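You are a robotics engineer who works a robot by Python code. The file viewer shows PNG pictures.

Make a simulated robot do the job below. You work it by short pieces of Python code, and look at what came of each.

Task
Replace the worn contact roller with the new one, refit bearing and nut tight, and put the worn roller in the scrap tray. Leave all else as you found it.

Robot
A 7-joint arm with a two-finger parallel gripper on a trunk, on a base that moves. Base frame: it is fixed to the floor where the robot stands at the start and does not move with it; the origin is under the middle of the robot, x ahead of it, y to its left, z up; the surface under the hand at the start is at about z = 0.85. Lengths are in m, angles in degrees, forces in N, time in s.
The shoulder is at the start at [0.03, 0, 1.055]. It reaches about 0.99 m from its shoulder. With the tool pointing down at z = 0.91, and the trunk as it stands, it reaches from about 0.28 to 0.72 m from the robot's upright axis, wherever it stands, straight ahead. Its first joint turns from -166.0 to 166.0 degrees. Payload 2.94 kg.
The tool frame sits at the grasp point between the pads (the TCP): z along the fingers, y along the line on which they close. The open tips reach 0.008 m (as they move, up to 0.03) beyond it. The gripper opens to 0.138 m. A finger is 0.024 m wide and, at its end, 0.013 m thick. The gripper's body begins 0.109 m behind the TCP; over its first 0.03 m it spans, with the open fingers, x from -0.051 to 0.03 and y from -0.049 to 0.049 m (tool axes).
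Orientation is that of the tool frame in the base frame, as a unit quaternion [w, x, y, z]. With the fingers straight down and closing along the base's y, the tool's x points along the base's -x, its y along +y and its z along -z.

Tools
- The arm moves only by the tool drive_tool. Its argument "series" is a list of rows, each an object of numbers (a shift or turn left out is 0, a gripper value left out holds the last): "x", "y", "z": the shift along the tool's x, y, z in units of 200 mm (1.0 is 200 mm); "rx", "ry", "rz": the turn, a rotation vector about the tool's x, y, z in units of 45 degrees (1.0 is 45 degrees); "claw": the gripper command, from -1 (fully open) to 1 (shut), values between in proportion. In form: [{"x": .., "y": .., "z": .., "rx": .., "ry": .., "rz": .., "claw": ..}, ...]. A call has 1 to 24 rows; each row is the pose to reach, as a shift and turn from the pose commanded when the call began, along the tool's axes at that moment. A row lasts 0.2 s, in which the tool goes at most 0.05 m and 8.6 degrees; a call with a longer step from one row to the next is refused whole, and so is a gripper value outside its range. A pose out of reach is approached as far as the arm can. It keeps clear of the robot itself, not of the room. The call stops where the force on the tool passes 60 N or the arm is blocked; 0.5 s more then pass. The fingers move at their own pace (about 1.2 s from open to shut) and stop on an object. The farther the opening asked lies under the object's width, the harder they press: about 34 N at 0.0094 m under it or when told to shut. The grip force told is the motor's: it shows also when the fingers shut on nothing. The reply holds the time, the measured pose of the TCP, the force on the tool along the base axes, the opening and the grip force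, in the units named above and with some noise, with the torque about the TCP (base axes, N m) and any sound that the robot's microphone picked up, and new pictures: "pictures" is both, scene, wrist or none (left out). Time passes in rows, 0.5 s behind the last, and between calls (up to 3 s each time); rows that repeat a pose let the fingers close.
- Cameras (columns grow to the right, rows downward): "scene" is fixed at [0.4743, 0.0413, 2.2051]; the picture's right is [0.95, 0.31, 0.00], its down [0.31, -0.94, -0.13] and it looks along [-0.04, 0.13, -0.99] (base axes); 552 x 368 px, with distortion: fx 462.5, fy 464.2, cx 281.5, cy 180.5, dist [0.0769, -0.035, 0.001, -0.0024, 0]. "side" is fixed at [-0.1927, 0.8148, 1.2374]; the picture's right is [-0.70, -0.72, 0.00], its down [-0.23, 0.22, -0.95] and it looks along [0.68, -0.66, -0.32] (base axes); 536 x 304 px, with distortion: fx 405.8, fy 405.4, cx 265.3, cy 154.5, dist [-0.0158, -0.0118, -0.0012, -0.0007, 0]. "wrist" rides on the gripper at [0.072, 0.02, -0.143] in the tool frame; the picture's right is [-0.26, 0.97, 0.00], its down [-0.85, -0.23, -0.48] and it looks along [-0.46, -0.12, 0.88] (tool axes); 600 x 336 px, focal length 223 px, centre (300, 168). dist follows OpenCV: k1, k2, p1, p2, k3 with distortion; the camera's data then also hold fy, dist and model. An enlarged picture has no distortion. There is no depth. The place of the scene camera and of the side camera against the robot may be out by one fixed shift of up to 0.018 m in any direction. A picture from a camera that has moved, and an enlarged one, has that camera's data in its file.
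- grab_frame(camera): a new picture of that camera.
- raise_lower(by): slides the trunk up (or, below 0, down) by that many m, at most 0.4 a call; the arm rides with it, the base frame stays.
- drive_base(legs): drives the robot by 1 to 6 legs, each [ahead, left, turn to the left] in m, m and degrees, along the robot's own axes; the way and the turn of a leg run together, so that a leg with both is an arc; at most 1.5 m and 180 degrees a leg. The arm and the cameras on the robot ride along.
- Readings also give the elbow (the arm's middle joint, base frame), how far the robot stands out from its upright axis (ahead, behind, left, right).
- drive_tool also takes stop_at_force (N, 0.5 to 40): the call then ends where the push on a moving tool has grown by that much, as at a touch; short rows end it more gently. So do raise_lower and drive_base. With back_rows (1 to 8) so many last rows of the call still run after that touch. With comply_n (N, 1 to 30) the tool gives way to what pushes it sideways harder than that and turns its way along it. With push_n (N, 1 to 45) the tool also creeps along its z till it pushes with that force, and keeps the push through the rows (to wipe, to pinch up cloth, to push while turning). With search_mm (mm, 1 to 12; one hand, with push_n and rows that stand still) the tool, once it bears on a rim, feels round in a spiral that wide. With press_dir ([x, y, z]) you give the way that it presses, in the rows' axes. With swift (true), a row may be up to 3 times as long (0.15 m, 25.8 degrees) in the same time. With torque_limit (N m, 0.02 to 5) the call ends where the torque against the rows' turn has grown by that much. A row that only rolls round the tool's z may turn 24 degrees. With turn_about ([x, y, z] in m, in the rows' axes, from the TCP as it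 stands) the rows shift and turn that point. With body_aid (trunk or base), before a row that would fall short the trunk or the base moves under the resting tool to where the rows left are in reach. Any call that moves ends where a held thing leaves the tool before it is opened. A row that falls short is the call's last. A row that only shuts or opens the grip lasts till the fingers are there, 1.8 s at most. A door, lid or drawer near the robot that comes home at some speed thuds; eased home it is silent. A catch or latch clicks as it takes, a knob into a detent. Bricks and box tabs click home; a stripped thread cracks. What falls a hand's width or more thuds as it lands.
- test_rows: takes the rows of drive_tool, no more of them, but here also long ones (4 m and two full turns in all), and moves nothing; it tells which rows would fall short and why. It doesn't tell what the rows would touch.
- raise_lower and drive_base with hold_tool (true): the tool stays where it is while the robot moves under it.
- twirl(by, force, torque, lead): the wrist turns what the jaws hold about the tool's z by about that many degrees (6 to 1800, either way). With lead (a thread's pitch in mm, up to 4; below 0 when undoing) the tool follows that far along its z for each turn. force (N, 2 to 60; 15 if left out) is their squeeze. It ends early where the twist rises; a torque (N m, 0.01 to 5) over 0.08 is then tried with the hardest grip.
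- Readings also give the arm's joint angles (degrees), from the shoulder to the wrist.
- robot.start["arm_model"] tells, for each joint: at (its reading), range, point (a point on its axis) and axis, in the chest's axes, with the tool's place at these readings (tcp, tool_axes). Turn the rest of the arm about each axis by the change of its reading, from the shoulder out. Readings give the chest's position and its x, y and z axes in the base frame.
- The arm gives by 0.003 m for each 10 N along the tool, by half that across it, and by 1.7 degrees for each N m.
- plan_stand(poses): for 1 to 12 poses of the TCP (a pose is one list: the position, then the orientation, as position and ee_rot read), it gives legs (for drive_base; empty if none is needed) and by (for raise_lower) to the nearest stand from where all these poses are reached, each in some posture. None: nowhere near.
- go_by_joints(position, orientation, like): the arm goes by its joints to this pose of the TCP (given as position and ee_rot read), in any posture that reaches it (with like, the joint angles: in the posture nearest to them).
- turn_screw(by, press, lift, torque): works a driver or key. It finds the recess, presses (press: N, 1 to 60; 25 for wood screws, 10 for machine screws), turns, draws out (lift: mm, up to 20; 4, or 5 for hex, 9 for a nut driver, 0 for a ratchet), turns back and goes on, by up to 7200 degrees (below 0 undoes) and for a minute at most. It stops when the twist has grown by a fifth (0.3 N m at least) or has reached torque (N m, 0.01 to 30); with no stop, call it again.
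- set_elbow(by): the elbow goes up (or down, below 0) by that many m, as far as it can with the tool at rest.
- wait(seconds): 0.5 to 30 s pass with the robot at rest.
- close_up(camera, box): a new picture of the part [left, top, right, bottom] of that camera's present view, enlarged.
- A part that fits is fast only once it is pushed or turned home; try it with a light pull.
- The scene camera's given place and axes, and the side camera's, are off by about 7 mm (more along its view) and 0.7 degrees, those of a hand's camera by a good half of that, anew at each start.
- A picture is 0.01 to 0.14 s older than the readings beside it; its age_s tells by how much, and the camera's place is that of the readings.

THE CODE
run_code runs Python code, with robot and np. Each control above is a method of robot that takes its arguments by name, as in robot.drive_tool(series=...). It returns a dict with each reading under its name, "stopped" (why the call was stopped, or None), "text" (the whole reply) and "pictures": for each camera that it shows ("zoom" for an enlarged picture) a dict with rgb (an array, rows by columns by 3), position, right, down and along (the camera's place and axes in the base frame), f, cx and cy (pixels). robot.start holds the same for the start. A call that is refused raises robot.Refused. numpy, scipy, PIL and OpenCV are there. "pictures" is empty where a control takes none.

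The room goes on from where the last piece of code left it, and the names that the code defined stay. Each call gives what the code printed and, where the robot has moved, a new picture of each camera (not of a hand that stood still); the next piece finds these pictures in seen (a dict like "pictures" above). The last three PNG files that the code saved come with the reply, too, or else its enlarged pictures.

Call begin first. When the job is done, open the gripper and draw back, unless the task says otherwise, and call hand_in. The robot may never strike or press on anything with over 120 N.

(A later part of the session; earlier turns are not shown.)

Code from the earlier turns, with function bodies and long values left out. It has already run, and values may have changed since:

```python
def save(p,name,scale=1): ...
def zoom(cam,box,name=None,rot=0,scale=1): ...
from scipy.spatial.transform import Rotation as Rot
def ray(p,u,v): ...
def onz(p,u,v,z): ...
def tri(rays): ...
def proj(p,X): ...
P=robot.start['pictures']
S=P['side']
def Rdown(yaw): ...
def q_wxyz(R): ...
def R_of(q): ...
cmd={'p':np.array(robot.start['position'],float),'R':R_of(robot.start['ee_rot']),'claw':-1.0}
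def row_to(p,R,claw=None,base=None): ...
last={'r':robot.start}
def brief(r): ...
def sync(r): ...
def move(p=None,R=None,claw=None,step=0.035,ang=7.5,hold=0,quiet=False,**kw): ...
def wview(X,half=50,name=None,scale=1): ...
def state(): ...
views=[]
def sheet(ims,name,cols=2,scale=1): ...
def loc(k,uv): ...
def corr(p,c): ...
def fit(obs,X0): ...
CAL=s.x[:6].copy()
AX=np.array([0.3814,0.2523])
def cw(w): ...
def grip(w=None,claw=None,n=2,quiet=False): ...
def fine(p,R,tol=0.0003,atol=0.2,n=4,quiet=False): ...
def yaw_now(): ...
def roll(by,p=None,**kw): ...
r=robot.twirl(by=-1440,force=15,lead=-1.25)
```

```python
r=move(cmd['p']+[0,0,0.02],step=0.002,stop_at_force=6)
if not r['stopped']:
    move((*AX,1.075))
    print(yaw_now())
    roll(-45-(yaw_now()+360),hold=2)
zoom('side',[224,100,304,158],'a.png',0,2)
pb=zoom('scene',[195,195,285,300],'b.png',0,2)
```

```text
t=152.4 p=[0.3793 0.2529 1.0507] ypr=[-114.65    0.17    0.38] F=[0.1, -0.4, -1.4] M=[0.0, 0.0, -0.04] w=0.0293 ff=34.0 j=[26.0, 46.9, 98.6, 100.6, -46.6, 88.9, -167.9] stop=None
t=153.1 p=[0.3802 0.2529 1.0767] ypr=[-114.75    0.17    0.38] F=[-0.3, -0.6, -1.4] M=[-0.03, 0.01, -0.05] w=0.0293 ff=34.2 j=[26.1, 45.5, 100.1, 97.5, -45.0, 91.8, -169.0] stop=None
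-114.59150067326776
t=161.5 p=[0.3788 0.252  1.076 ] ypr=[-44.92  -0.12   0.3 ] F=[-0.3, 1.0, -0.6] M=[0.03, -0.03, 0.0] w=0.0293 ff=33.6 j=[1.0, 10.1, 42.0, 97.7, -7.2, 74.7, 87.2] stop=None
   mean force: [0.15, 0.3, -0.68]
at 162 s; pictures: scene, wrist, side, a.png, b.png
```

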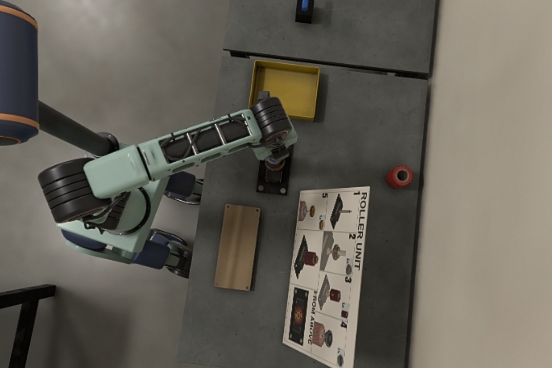

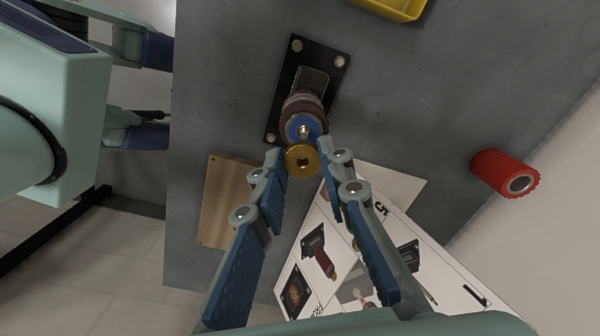

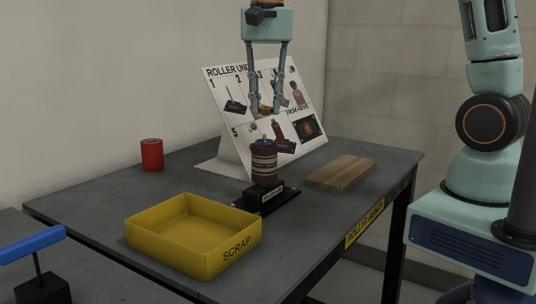

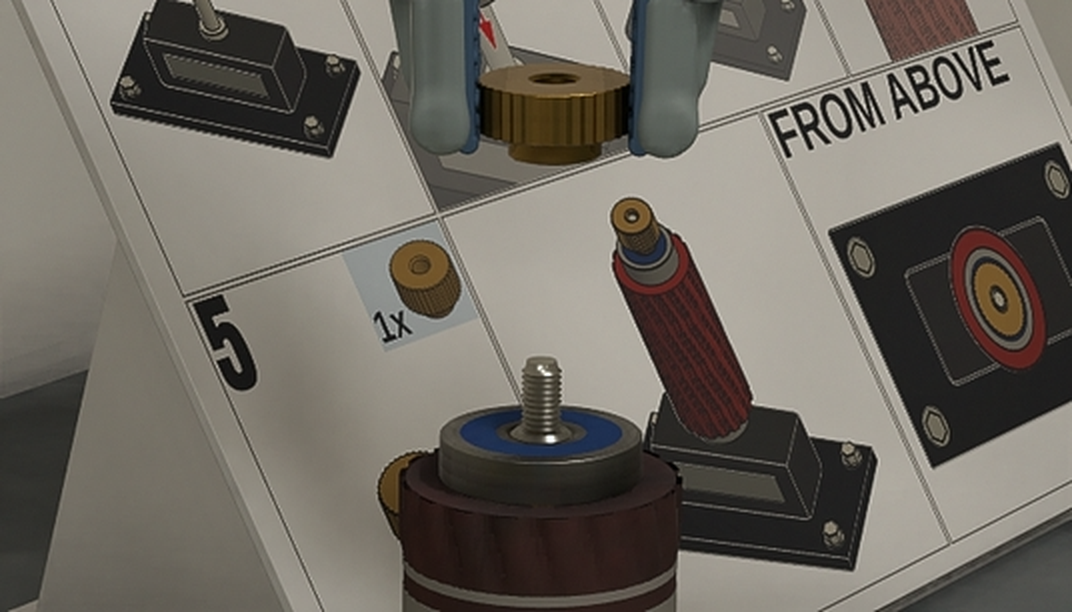

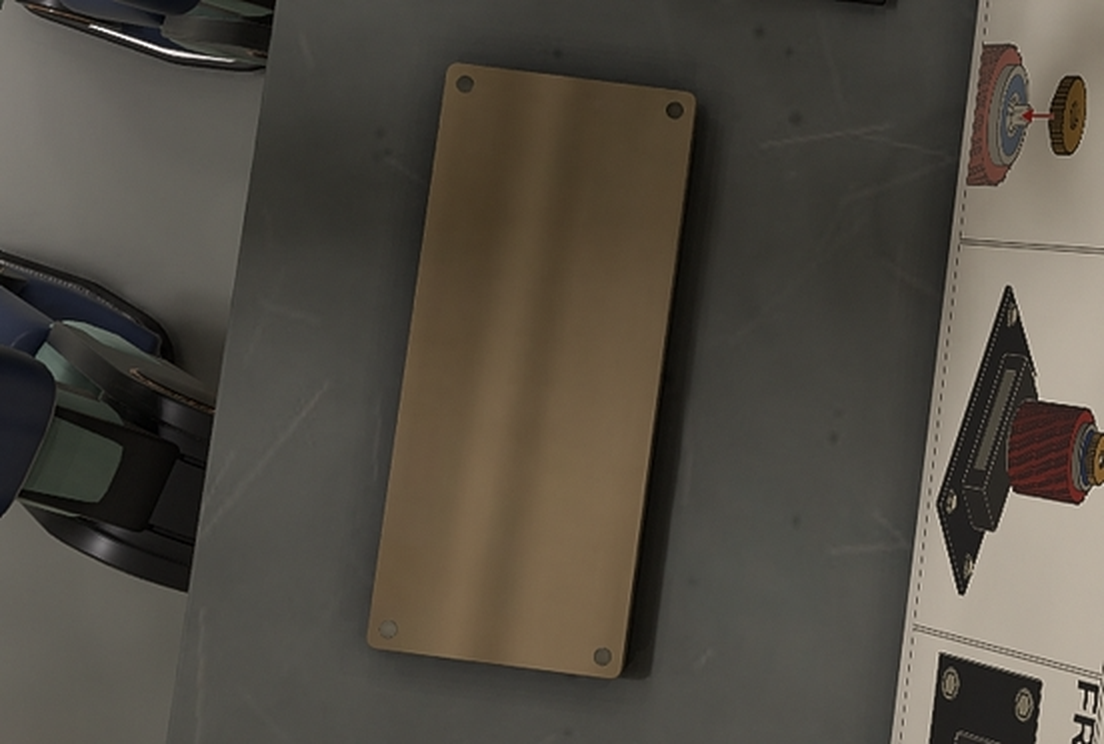

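```python
def cc(p): return corr(p,CAL)
W0=cc(P['wrist']); W1=cc(views[7][2]); W2=cc(seen['wrist'])
for uv0,uv1 in [((186,72),(62,140)),((216,114),(108,181)),((313,58),(209,128)),((291,7),(168,73))]:
    print(tri([ray(W0,*uv0),ray(W1,*uv1)]))
for uv in [(464,83),(674,109),(602,656),(388,629)]:
    print(onz(pb,uv[0]/2,uv[1]/2,0.87))
for p in [(0.372,-0.055,0.90),(0.352,0.055,0.90)]:
    print(robot.test_rows(series=[row_to(p,Rdown(-45))])['text'])
```

```text
(array([ 0.33587973, -0.11503612,  0.87368851]), [0.0001, 0.0001])
(array([ 0.41909379, -0.09672649,  0.87295763]), [0.0009, 0.0009])
(array([0.37545046, 0.11155969, 0.87314942]), [0.0018, 0.0018])
(array([0.29395472, 0.09445695, 0.8742692 ]), [0.0002, 0.0002])
[0.29490155 0.09013808 0.87      ]
[0.37873876 0.10689211 0.87      ]
[ 0.42119222 -0.10652232  0.87      ]
[ 0.33757057 -0.12326683  0.87      ]
every row is in reach
every row is in reach
at 162 s; pictures: scene, wrist, side
```

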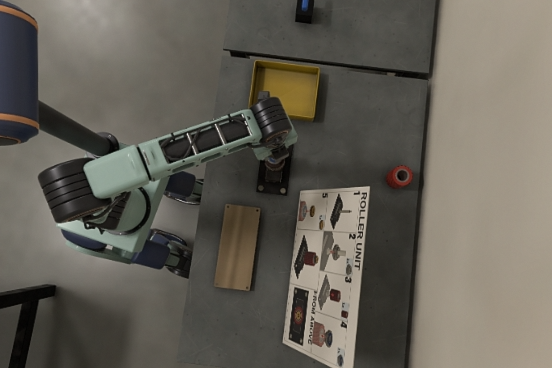

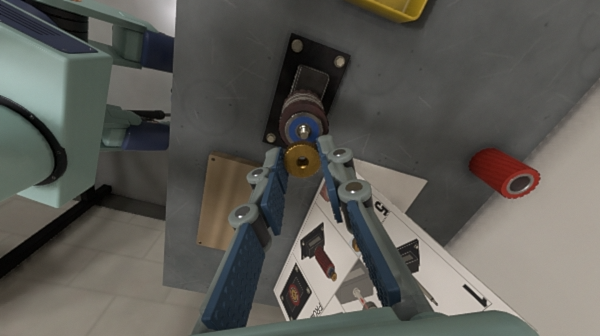

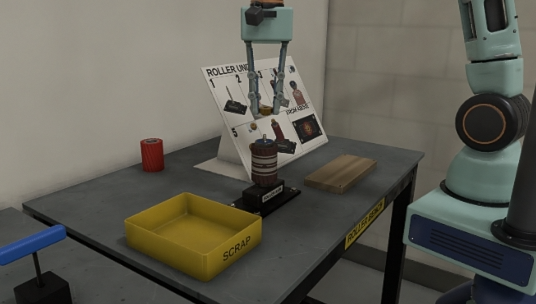

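```python
NP=np.array([0.368,-0.055])
move((*NP,1.075),Rdown(-45))
move((*NP,0.92),hold=1)
r=move((*NP,0.89),step=0.0015,stop_at_force=3)
r=state(); print(brief(r))
u,v=proj(S,(*NP,0.885)); BOXN=[u-30,v-22,u+30,v+12]
zoom('side',BOXN,'a.png',0,2);
```

```text
t=164.0 p=[ 0.3675 -0.0541  1.0776] ypr=[-4.477e+01  2.000e-02  3.600e-01] F=[-0.2, 0.6, -0.9] M=[0.05, 0.01, -0.01] w=0.0293 ff=33.4 j=[10.8, -6.3, 1.5, 113.0, 0.3, 73.1, 35.2] stop=None
t=165.8 p=[ 0.368  -0.0553  0.9206] ypr=[-44.77  -0.12   0.3 ] F=[-0.6, -0.3, -0.7] M=[-0.02, -0.01, 0.06] w=0.0293 ff=33.9 j=[10.5, 5.3, 1.3, 128.9, -0.1, 45.6, 35.6] stop=None
t=169.7 p=[ 0.3669 -0.0556  0.8994] ypr=[-44.77  -0.12   0.3 ] F=[0.4, 0.6, 0.6] M=[0.02, -0.04, -0.03] w=0.0293 ff=33.1 j=[10.6, 7.3, 1.2, 130.5, -0.2, 41.8, 35.4] stop=stopped in row 17: the force on the tool changed by as much as was asked; the commanded pose now lies on the row's line, as far along as the tool got
t=170.2 p=[ 0.3674 -0.0553  0.8992] ypr=[-44.77  -0.17   0.19] F=[0.3, 0.0, 0.0] M=[-0.01, -0.01, 0.0] w=0.0293 ff=34.2 j=[10.5, 7.5, 1.2, 130.3, -0.2, 41.9, 35.6] stop=None
   mean force: [0.05, -0.35, 0.07]
at 170 s; pictures: scene, wrist, side, a.png
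```

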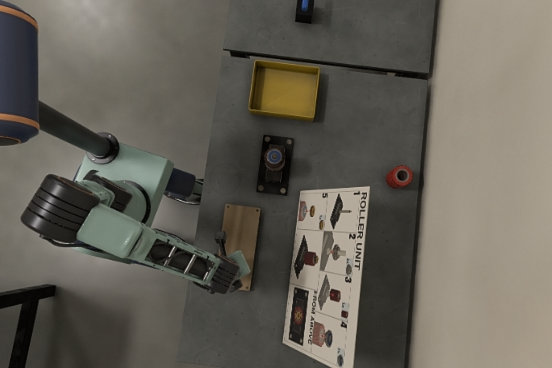

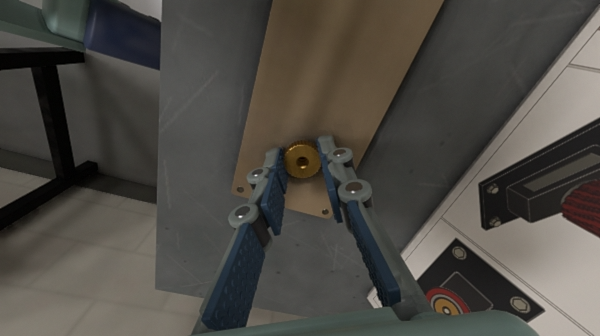

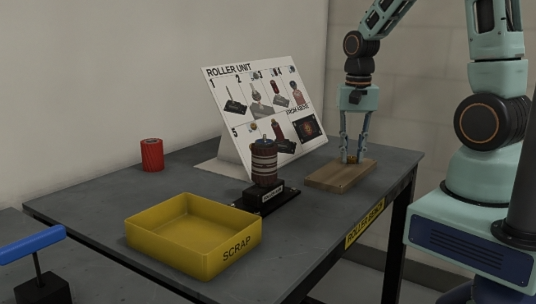

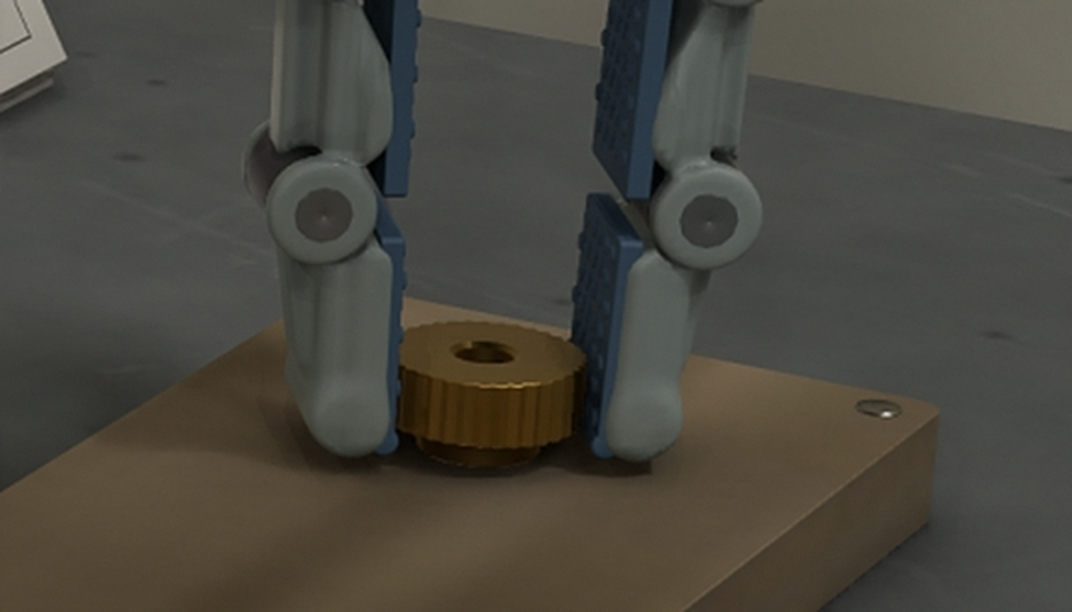

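```python
NUTPOSE=np.array(last['r']['position']); NUT_inhand=zoom('wrist',[262,138,342,183])
grip(0.045,n=3)
zN=zoom('wrist',[262,138,342,183])
move((*NP,0.95),hold=1)
zN2,_=wview((*NP,0.889),40)
move((*NP,1.07))
move((*AX,1.07),claw=cw(0.056),hold=2)
zB,_=wview((*AX,1.0),40)
sheet([NUT_inhand['rgb'],zN['rgb'],zN2['rgb'],zB['rgb']],'a.png')
r=move((*AX,1.0105),step=0.004,stop_at_force=4,hold=1)
zoom('side',[224,112,304,158],'b.png',0,2); wview((*AX,0.995),50,'c.png',2);
```

```text
t=171.2 p=[ 0.3675 -0.0553  0.8992] ypr=[-44.77  -0.17   0.19] F=[-0.6, -0.2, -1.1] M=[-0.01, 0.01, -0.02] w=0.0453 ff=0.1 j=[10.5, 7.5, 1.2, 130.3, -0.2, 41.9, 35.6] stop=None
   mean force: [-0.23, 0.1, -0.12]
t=172.2 p=[ 0.37   -0.0543  0.9517] ypr=[-44.77  -0.12   0.3 ] F=[0.3, -0.7, -0.8] M=[-0.01, -0.01, 0.0] w=0.0453 ff=0.0 j=[10.3, 2.1, 1.2, 126.3, 0.0, 51.4, 35.6] stop=None
t=173.4 p=[ 0.3698 -0.0539  1.0728] ypr=[-44.77  -0.12   0.3 ] F=[0.1, -0.1, -0.2] M=[0.01, -0.01, -0.02] w=0.0453 ff=0.1 j=[10.1, -5.6, 1.0, 113.2, 0.1, 72.1, 35.5] stop=None
t=175.6 p=[0.3796 0.2548 1.0708] ypr=[-44.77  -0.17   0.19] F=[-0.4, -0.4, 0.4] M=[-0.01, 0.0, 0.02] w=0.0563 ff=0.1 j=[-13.8, 9.2, 25.3, 97.7, -4.4, 73.9, 84.7] stop=None
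   mean force: [0.51, 1.05, -0.22]
t=179.0 p=[0.3828 0.253  1.0101] ypr=[-44.77  -0.12   0.3 ] F=[-0.3, -0.7, -0.6] M=[0.02, -0.01, -0.03] w=0.0563 ff=0.1 j=[-14.2, 12.1, 24.6, 104.4, -5.8, 64.5, 85.5] stop=None
at 179 s; pictures: scene, wrist, side, a.png, b.png, c.png
```

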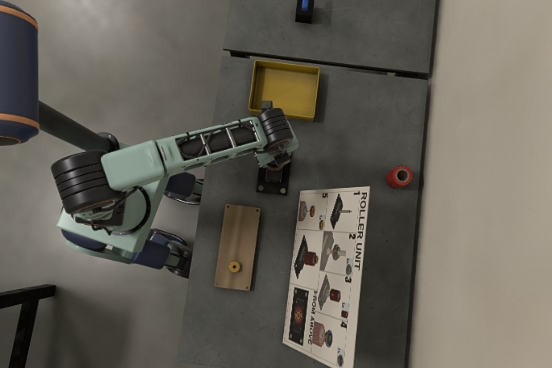

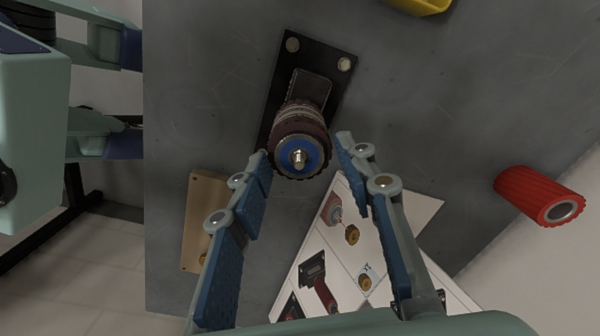

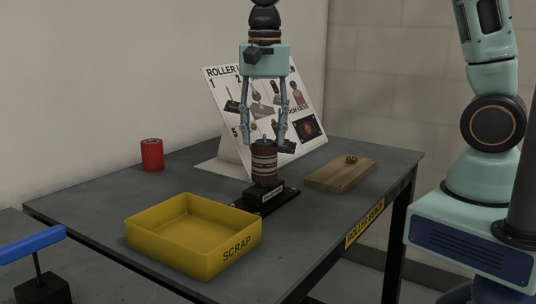

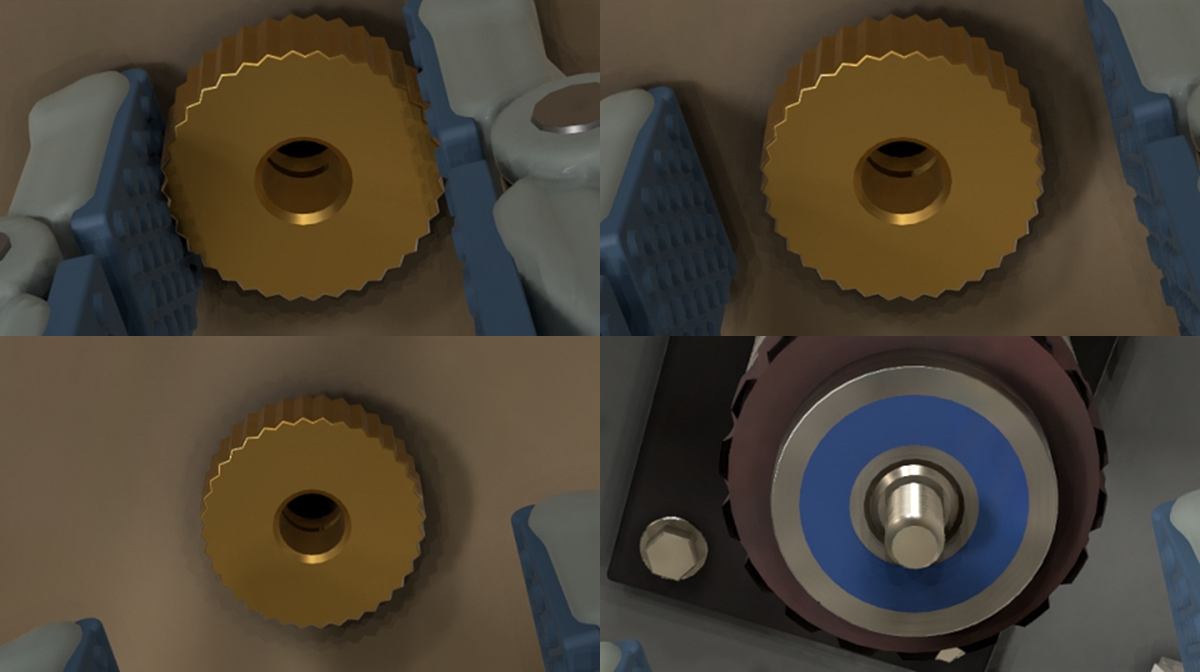

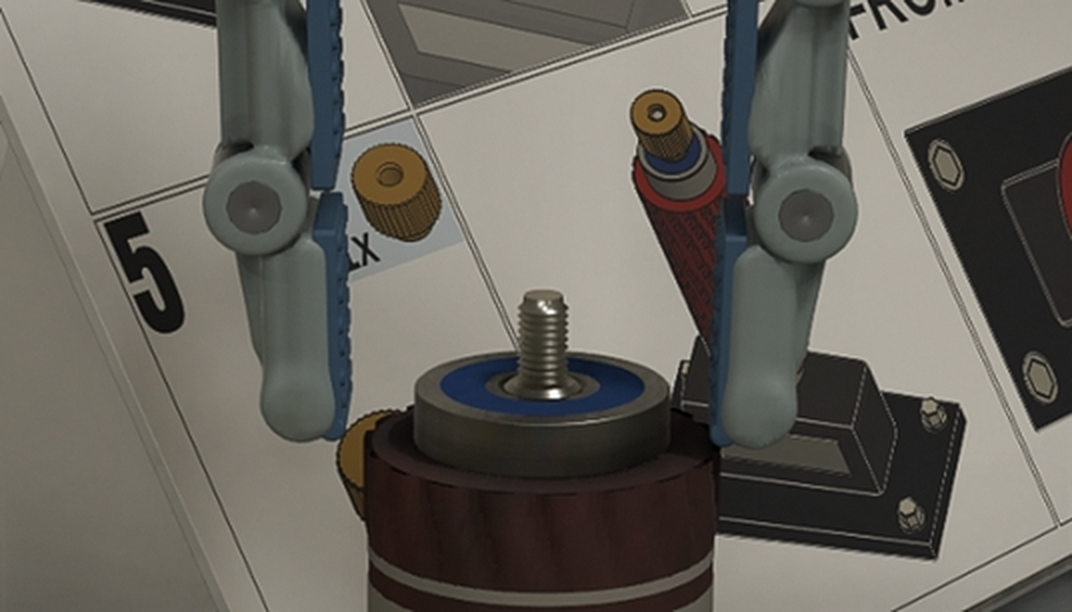

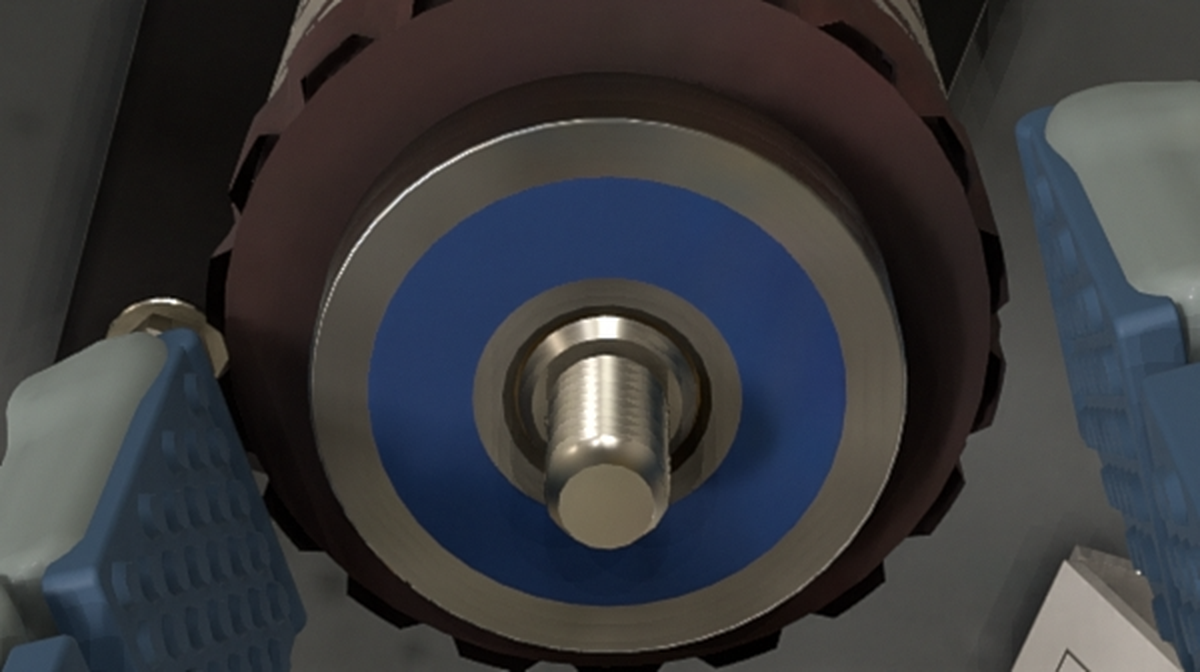

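```python
def fine(p,tol=0.0005,ztol=0.0007,n=8,gain=0.6,quiet=False):
    p=np.array(p,float)
    for i in range(n):
        r=last['r']; pm=np.array(r['position']); e=p-pm
        if np.linalg.norm(e[:2])<tol and abs(e[2])<ztol: break
        assert np.linalg.norm(e)<0.01
        r=move(cmd['p']+gain*e,hold=1,quiet=True)
        if r['stopped']: print('STOP',r['stopped']); break
    if not quiet: print('fine',i,'cmd',cmd['p'].round(4),brief(last['r']))
    return last['r']
fine((*AX,1.009))
r=grip(0.030,n=5)
BEAR_pose=np.array(r['position']); BEAR_in=zoom('wrist',[250,128,350,184]); REF_bear=zoom('side',[224,112,304,158],'a.png',0,2)
r=move(cmd['p']+[0,0,0.012],step=0.001,stop_at_force=10)
zoom('side',[224,112,304,158],'b.png',0,2);
```

```text
fine 7 cmd [0.3795 0.2518 1.0094] t=183.0 p=[0.3823 0.2531 1.0106] ypr=[-44.77  -0.12   0.3 ] F=[0.5, -0.1, -0.5] M=[0.01, -0.04, -0.01] w=0.0563 ff=0.1 j=[-14.3, 11.8, 24.6, 104.8, -5.7, 64.3, 85.6] stop=None
t=184.6 p=[0.3821 0.2529 1.0106] ypr=[-44.77  -0.12   0.3 ] F=[0.4, -0.4, 0.3] M=[0.0, -0.03, -0.02] w=0.0398 ff=29.3 j=[-14.3, 11.8, 24.6, 104.9, -5.6, 64.3, 85.6] stop=None
   mean force: [-0.41, -0.2, 0.01]
t=187.5 p=[0.3806 0.2537 1.0199] ypr=[-44.77  -0.06   0.15] F=[-1.8, 0.1, -2.2] M=[-0.01, 0.06, -0.04] w=0.0398 ff=29.7 j=[-14.2, 11.3, 24.6, 103.6, -5.3, 66.1, 85.2] stop=None
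at 188 s; pictures: scene, wrist, side, a.png, b.png
```

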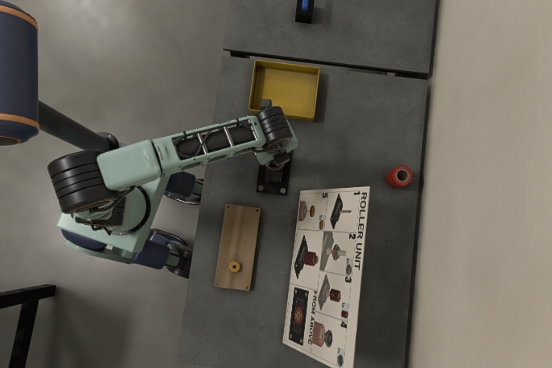

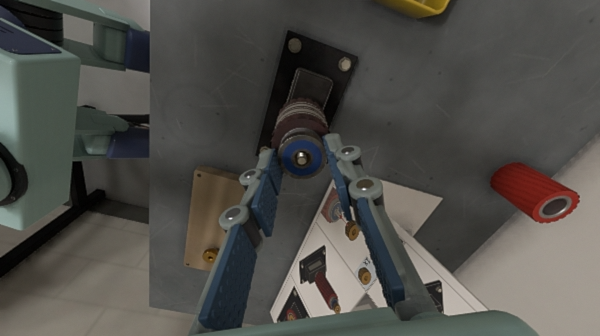

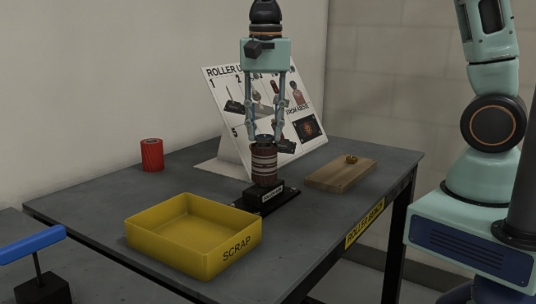

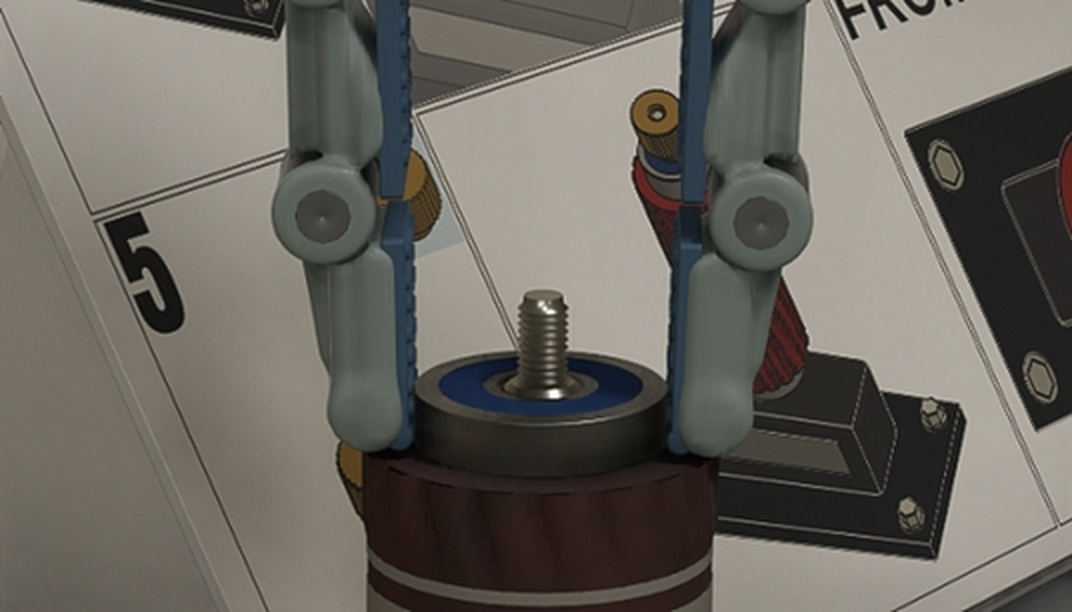

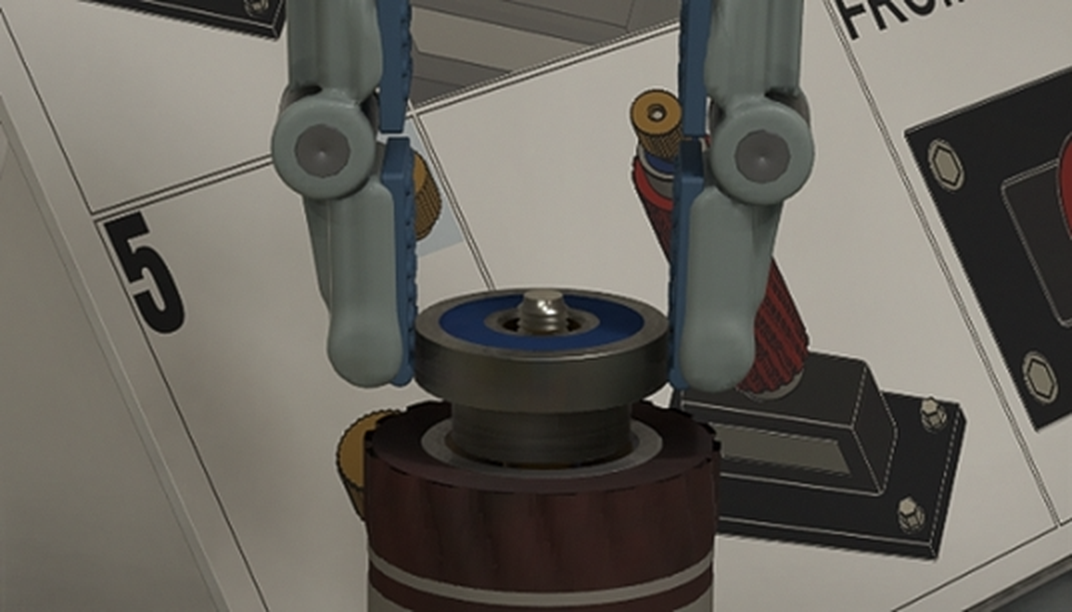

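```python
r=move(cmd['p']+[0.001,0,0.03],step=0.002,stop_at_force=10)
assert not r['stopped']
move((*AX,1.075),hold=1)
zoom('side',[224,100,304,158],'a.png',0,2)
BP=np.array([0.346,0.05])
move((*BP,1.075))
move((*BP,0.925),hold=1)
r=move((*BP,0.897),step=0.0015,stop_at_force=3)
r=state(); print(brief(r))
u,v=proj(S,(*BP,0.885)); BOXB=[u-30,v-22,u+30,v+12]
zoom('side',BOXB,'b.png',0,2);
```

```text
t=191.2 p=[0.3827 0.2535 1.0517] ypr=[-44.77  -0.12   0.3 ] F=[0.8, -0.1, -0.9] M=[-0.01, 0.03, 0.02] w=0.0398 ff=29.1 j=[-14.1, 9.9, 24.6, 100.0, -4.5, 70.9, 84.5] stop=None
t=191.8 p=[0.3845 0.2562 1.0736] ypr=[-44.77  -0.12   0.3 ] F=[0.1, 1.5, -1.6] M=[-0.02, 0.0, -0.01] w=0.0398 ff=29.2 j=[-14.3, 9.5, 24.6, 96.6, -4.3, 74.5, 84.4] stop=None
t=193.5 p=[0.3463 0.0532 1.0765] ypr=[-44.77  -0.08   0.4 ] F=[0.0, -1.2, -0.8] M=[0.01, 0.01, 0.03] w=0.0398 ff=29.5 j=[0.7, -9.6, 8.9, 116.2, 1.6, 73.0, 52.3] stop=None
t=195.0 p=[0.3447 0.0514 0.9262] ypr=[-44.77  -0.12   0.3 ] F=[0.2, 0.9, -1.3] M=[0.01, 0.01, 0.0] w=0.0398 ff=29.5 j=[0.3, 1.1, 9.8, 132.6, -0.4, 46.0, 54.5] stop=None
t=198.2 p=[0.3469 0.0505 0.9092] ypr=[-44.77  -0.12   0.3 ] F=[0.4, 0.1, 0.4] M=[0.02, 0.0, -0.03] w=0.0398 ff=29.6 j=[0.2, 3.5, 9.6, 133.5, -0.9, 42.8, 54.8] stop=stopped in row 13: the force on the tool changed by as much as was asked; the commanded pose now lies on the row's line, as far along as the tool got
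t=198.7 p=[0.3469 0.0505 0.9092] ypr=[-44.77  -0.12   0.3 ] F=[-0.2, 0.4, 0.2] M=[0.02, -0.01, -0.01] w=0.0398 ff=29.8 j=[0.2, 3.5, 9.6, 133.5, -0.9, 42.8, 54.8] stop=None
   mean force: [0.08, 0.25, 0.09]
at 199 s; pictures: scene, wrist, side, a.png, b.png
```

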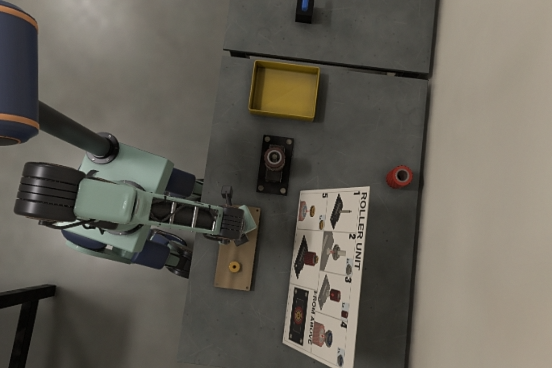

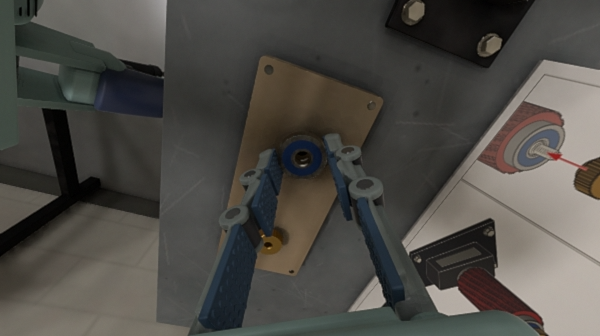

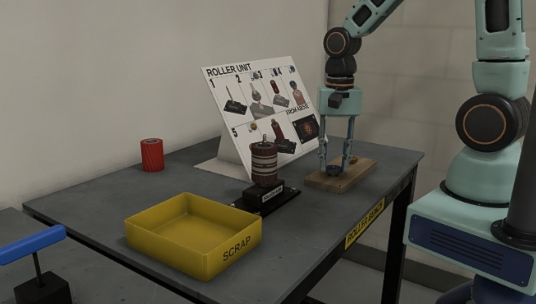

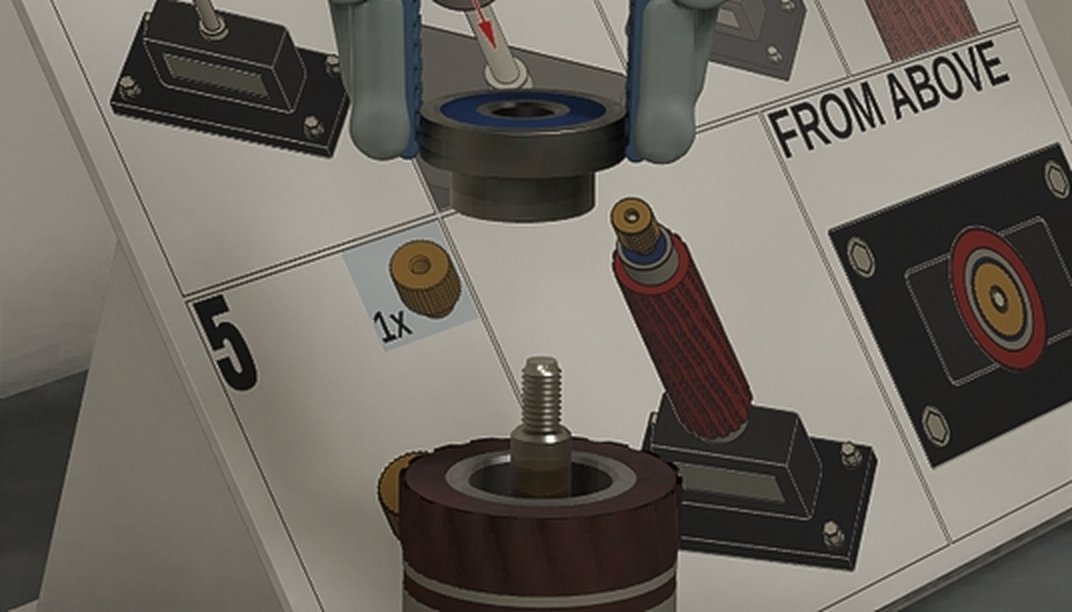

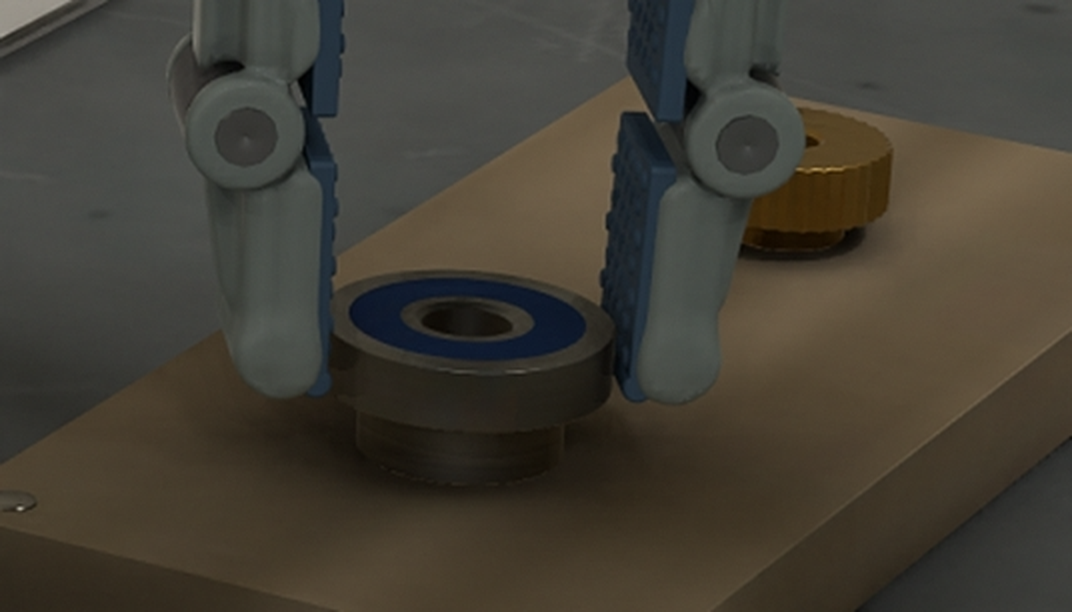

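```python
BEARPOSE=np.array(last['r']['position']); BEAR_in2=zoom('wrist',[250,128,350,184])
grip(0.056,n=3)
move((*BP,0.96),hold=1)
zB2,_=wview((*BP,0.892),40)
move((*BP,1.07))
move((*AX,1.07),claw=cw(0.078),hold=2)
move((*AX,1.02),hold=1)
r=move((*AX,0.975),step=0.004,stop_at_force=4,hold=1)
assert not r['stopped']
fine((*AX,0.975),n=4)
REF_roll=zoom('side',[224,130,304,200],'a.png',0,2)
r=grip(0.046,n=5)
ROLLPOSE=np.array(r['position']); ROLL_in=zoom('wrist',[230,130,370,215],'c.png',0,2)
r=move(cmd['p']+[0,0,0.02],step=0.001,stop_at_force=12)
zoom('side',[224,130,304,200],'b.png',0,2);
```

```text
t=199.6 p=[0.347  0.0504 0.9092] ypr=[-44.77  -0.12   0.3 ] F=[0.2, 0.2, 0.1] M=[-0.01, -0.01, 0.04] w=0.0556 ff=0.1 j=[0.2, 3.5, 9.6, 133.5, -0.9, 42.8, 54.8] stop=None
   mean force: [-0.35, 0.12, 0.05]
t=200.6 p=[0.3463 0.0486 0.9609] ypr=[-44.77  -0.08   0.4 ] F=[-0.2, 0.3, 0.1] M=[0.02, 0.02, 0.0] w=0.0556 ff=0.0 j=[0.5, -2.4, 9.3, 129.6, 0.4, 52.4, 53.2] stop=None
t=201.8 p=[0.3435 0.0508 1.0704] ypr=[-44.77  -0.23   0.34] F=[-0.1, 0.5, 0.0] M=[0.0, -0.02, 0.01] w=0.0556 ff=0.0 j=[-2.9, -9.8, 5.5, 117.6, 1.0, 71.8, 52.7] stop=None
t=203.7 p=[0.3822 0.2514 1.0684] ypr=[-44.77  -0.23   0.34] F=[-0.1, -0.1, 0.3] M=[-0.01, -0.01, -0.01] w=0.0776 ff=0.0 j=[-16.9, 9.0, 21.2, 98.1, -3.6, 73.3, 83.6] stop=None
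   mean force: [0.12, 0.78, -0.36]
t=204.7 p=[0.3799 0.2502 1.0189] ypr=[-44.77  -0.12   0.3 ] F=[0.7, 0.3, -0.7] M=[-0.01, 0.02, 0.0] w=0.0779 ff=0.0 j=[-17.2, 10.9, 20.8, 104.1, -4.4, 65.5, 84.3] stop=None
t=207.6 p=[0.3817 0.2525 0.9743] ypr=[-44.77  -0.12   0.3 ] F=[0.4, -0.2, -0.5] M=[0.03, 0.02, 0.02] w=0.0779 ff=0.1 j=[-18.0, 13.7, 20.4, 108.3, -5.8, 58.7, 85.6] stop=None
fine 0 cmd [0.3814 0.2523 0.975 ] t=207.6 p=[0.3817 0.2525 0.9743] ypr=[-44.77  -0.12   0.3 ] F=[0.4, -0.2, -0.5] M=[0.03, 0.02, 0.02] w=0.0779 ff=0.1 j=[-18.0, 13.7, 20.4, 108.3, -5.8, 58.7, 85.6] stop=None
t=209.1 p=[0.3818 0.2524 0.9743] ypr=[-44.77  -0.12   0.3 ] F=[-0.4, 0.0, 0.3] M=[-0.01, 0.0, -0.04] w=0.0552 ff=29.9 j=[-18.0, 13.7, 20.4, 108.3, -5.8, 58.7, 85.6] stop=None
   mean force: [-0.07, -0.44, 0.2]
t=213.7 p=[0.3829 0.2522 0.9949] ypr=[-44.77  -0.12   0.3 ] F=[0.6, 0.2, -2.4] M=[-0.02, 0.0, 0.01] w=0.0552 ff=30.2 j=[-17.8, 12.5, 20.5, 106.3, -5.2, 61.8, 85.0] stop=None
at 214 s; pictures: scene, wrist, side, a.png, c.png, b.png
```

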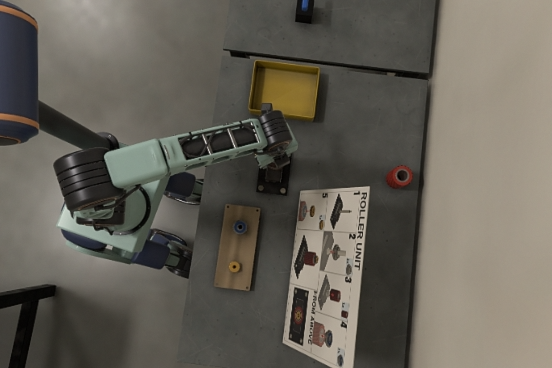

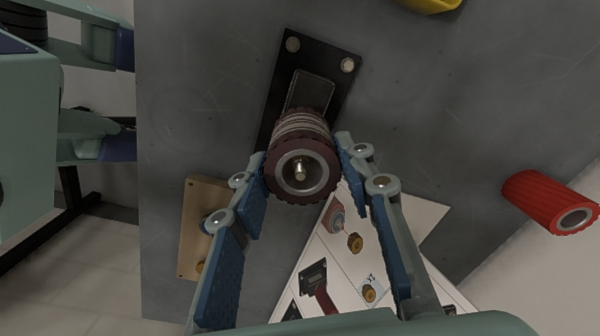

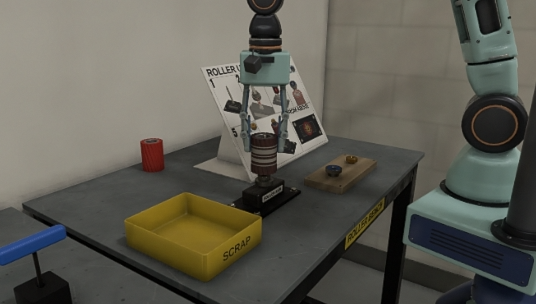

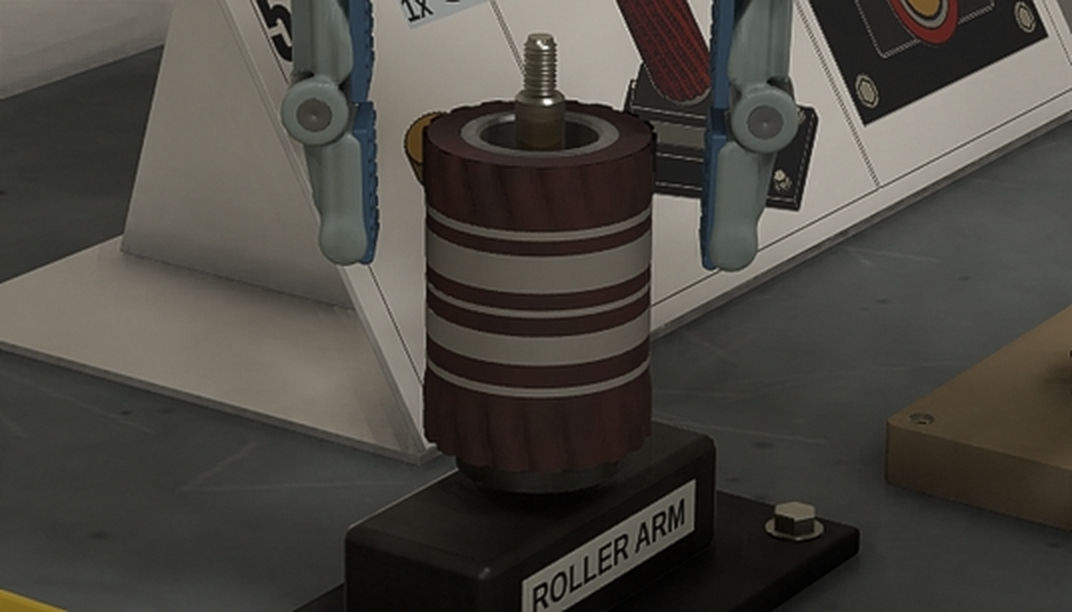

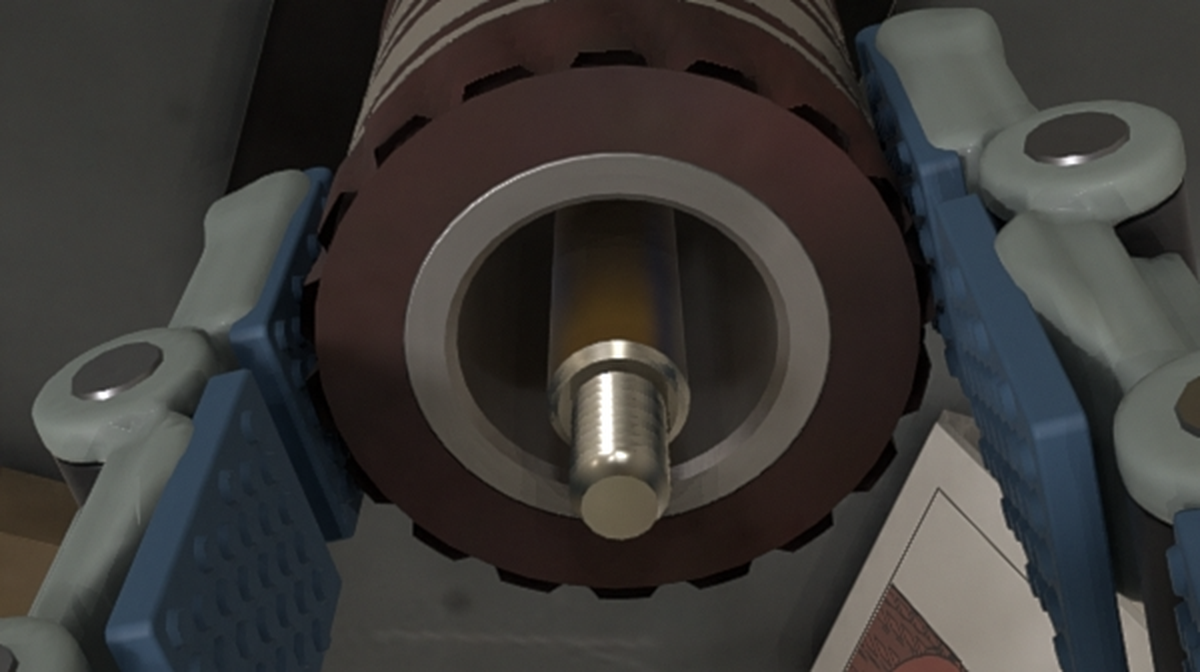

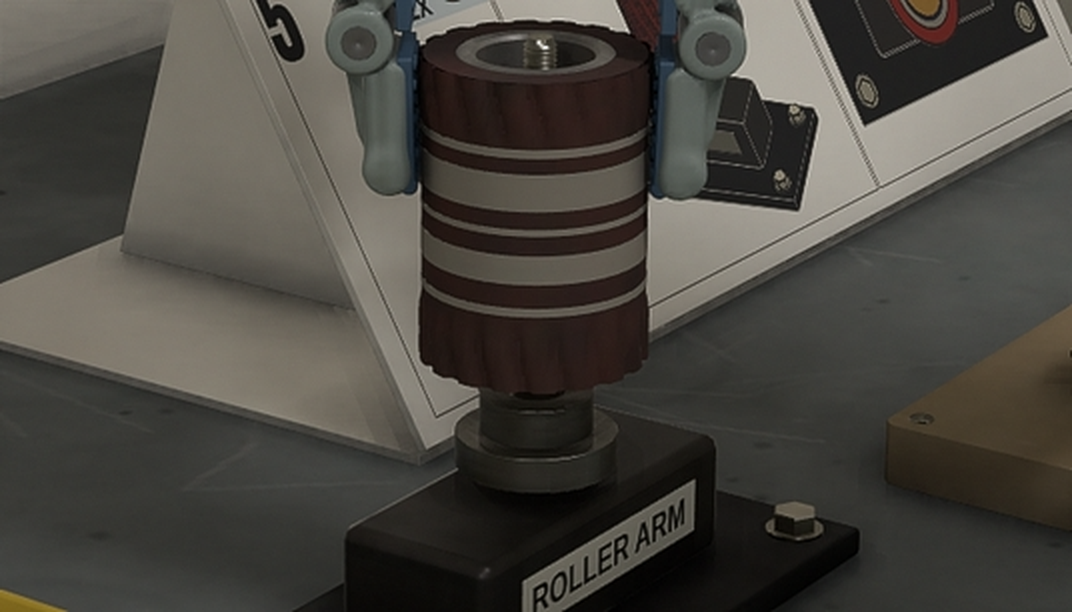

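```python
r=move((*AX,1.09),step=0.004,stop_at_force=8)
assert not r['stopped']
move((*AX,1.11),hold=1)
zoom('side',[214,90,314,200],'a.png',0,2)
TP=np.array([0.344,0.460])
move((*TP,1.11),hold=1)
move((*TP,1.0),hold=1)
```

```text
t=219.0 p=[0.3827 0.253  1.0899] ypr=[-44.77  -0.12   0.3 ] F=[0.5, -0.3, -0.8] M=[-0.03, -0.01, 0.0] w=0.0552 ff=29.6 j=[-17.6, 8.5, 20.5, 95.2, -3.3, 76.6, 83.4] stop=None
t=219.7 p=[0.3816 0.2548 1.109 ] ypr=[-44.77  -0.12   0.3 ] F=[0.3, 0.1, -1.4] M=[0.0, 0.0, -0.03] w=0.0552 ff=29.9 j=[-17.8, 8.1, 20.6, 92.4, -3.1, 79.7, 83.4] stop=None
t=221.7 p=[0.3441 0.4591 1.1108] ypr=[-44.77  -0.08   0.4 ] F=[0.0, 0.0, -1.5] M=[0.02, -0.04, -0.02] w=0.0552 ff=29.4 j=[-41.6, 30.8, 24.8, 61.7, -12.7, 89.7, 108.0] stop=None
t=222.9 p=[0.3465 0.4591 0.9988] ypr=[-44.77  -0.08   0.4 ] F=[0.8, 0.1, -1.8] M=[0.03, 0.02, -0.01] w=0.0552 ff=29.3 j=[-39.4, 32.8, 25.0, 77.3, -14.2, 72.7, 109.8] stop=None
at 223 s; pictures: scene, wrist, side, a.png
```

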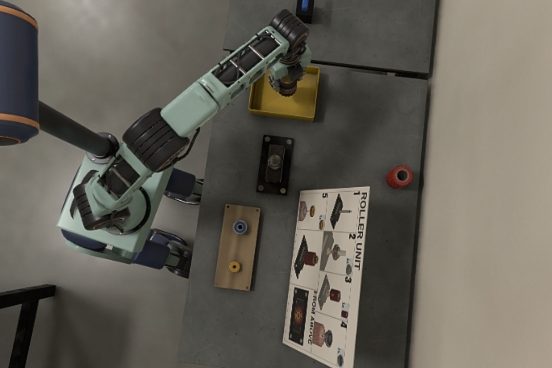

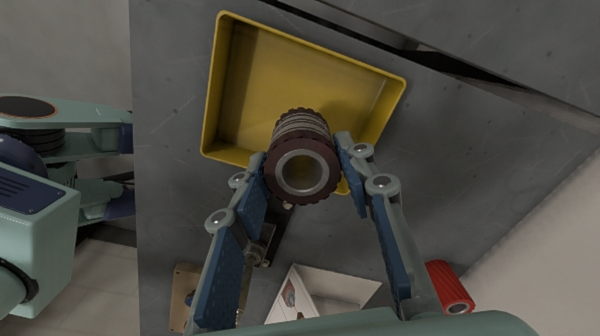

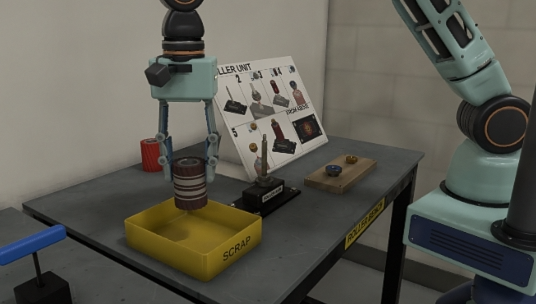

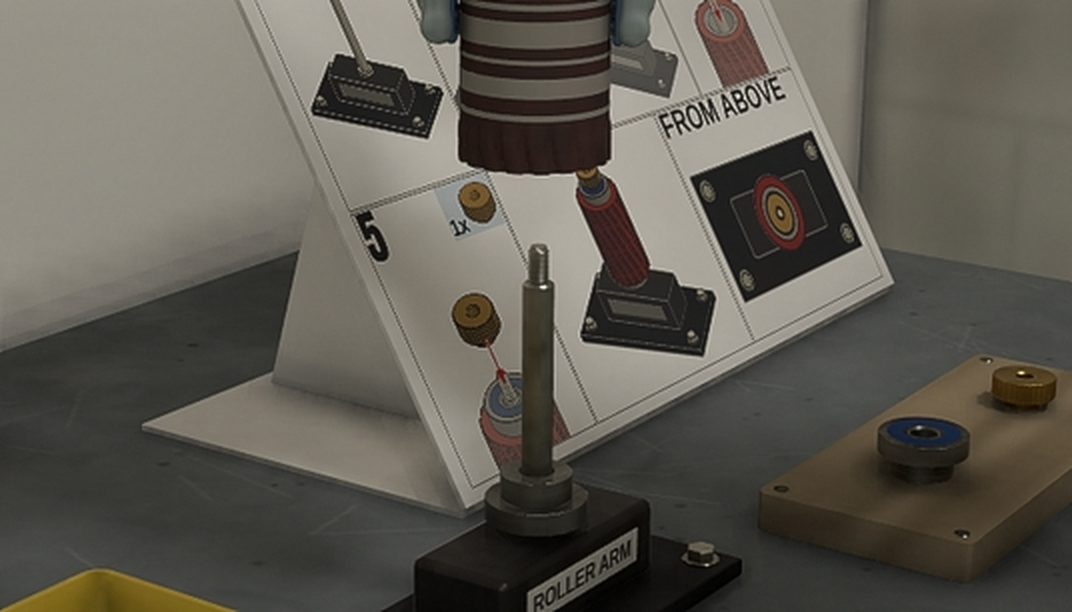

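```python
move((*TP,0.945),hold=1)
r=move((*TP,0.912),step=0.0015,stop_at_force=4)
assert r['stopped']
r=state(); print(brief(r))
grip(0.08,n=3)
move((*TP,0.99),step=0.015)
move((*TP,1.08),hold=1)
```

```text
t=223.9 p=[0.3456 0.4598 0.9434] ypr=[-44.77  -0.12   0.3 ] F=[-0.3, 0.3, -2.2] M=[-0.02, 0.06, 0.01] w=0.0552 ff=30.2 j=[-39.9, 35.5, 23.7, 82.2, -15.2, 65.3, 110.6] stop=None
t=227.2 p=[0.3457 0.4599 0.9263] ypr=[-44.77  -0.12   0.3 ] F=[0.4, 0.6, -2.3] M=[-0.03, -0.01, 0.0] w=0.0552 ff=29.9 j=[-40.2, 36.4, 23.2, 83.5, -15.5, 63.1, 111.0] stop=stopped in row 14: the force on the tool changed by as much as was asked; the commanded pose now lies on the row's line, as far along as the tool got
t=227.7 p=[0.3458 0.4595 0.9262] ypr=[-44.77  -0.08   0.4 ] F=[-0.7, 1.1, -0.6] M=[0.05, 0.01, -0.02] w=0.0552 ff=29.8 j=[-40.1, 36.3, 23.2, 83.7, -15.5, 62.9, 111.0] stop=None
   mean force: [-0.01, 0.51, -0.87]
t=228.9 p=[0.3459 0.4595 0.9262] ypr=[-44.77  -0.08   0.4 ] F=[-0.1, 0.3, -0.3] M=[0.03, 0.02, 0.0] w=0.0795 ff=0.1 j=[-40.1, 36.4, 23.2, 83.6, -15.5, 62.9, 111.0] stop=None
   mean force: [-0.06, 0.09, -0.18]
t=230.4 p=[0.3424 0.4624 0.9905] ypr=[-4.477e+01  2.000e-02  3.600e-01] F=[-0.1, -0.5, 0.1] M=[0.02, 0.04, 0.02] w=0.0795 ff=0.1 j=[-40.4, 32.8, 23.7, 78.3, -13.5, 71.5, 109.7] stop=None
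t=231.4 p=[0.3429 0.4609 1.0795] ypr=[-44.77  -0.08   0.4 ] F=[-0.5, -0.3, 0.1] M=[0.01, -0.02, -0.02] w=0.0795 ff=0.1 j=[-41.6, 30.6, 23.8, 66.9, -12.1, 84.6, 108.1] stop=None
at 231 s; pictures: scene, wrist, side
```

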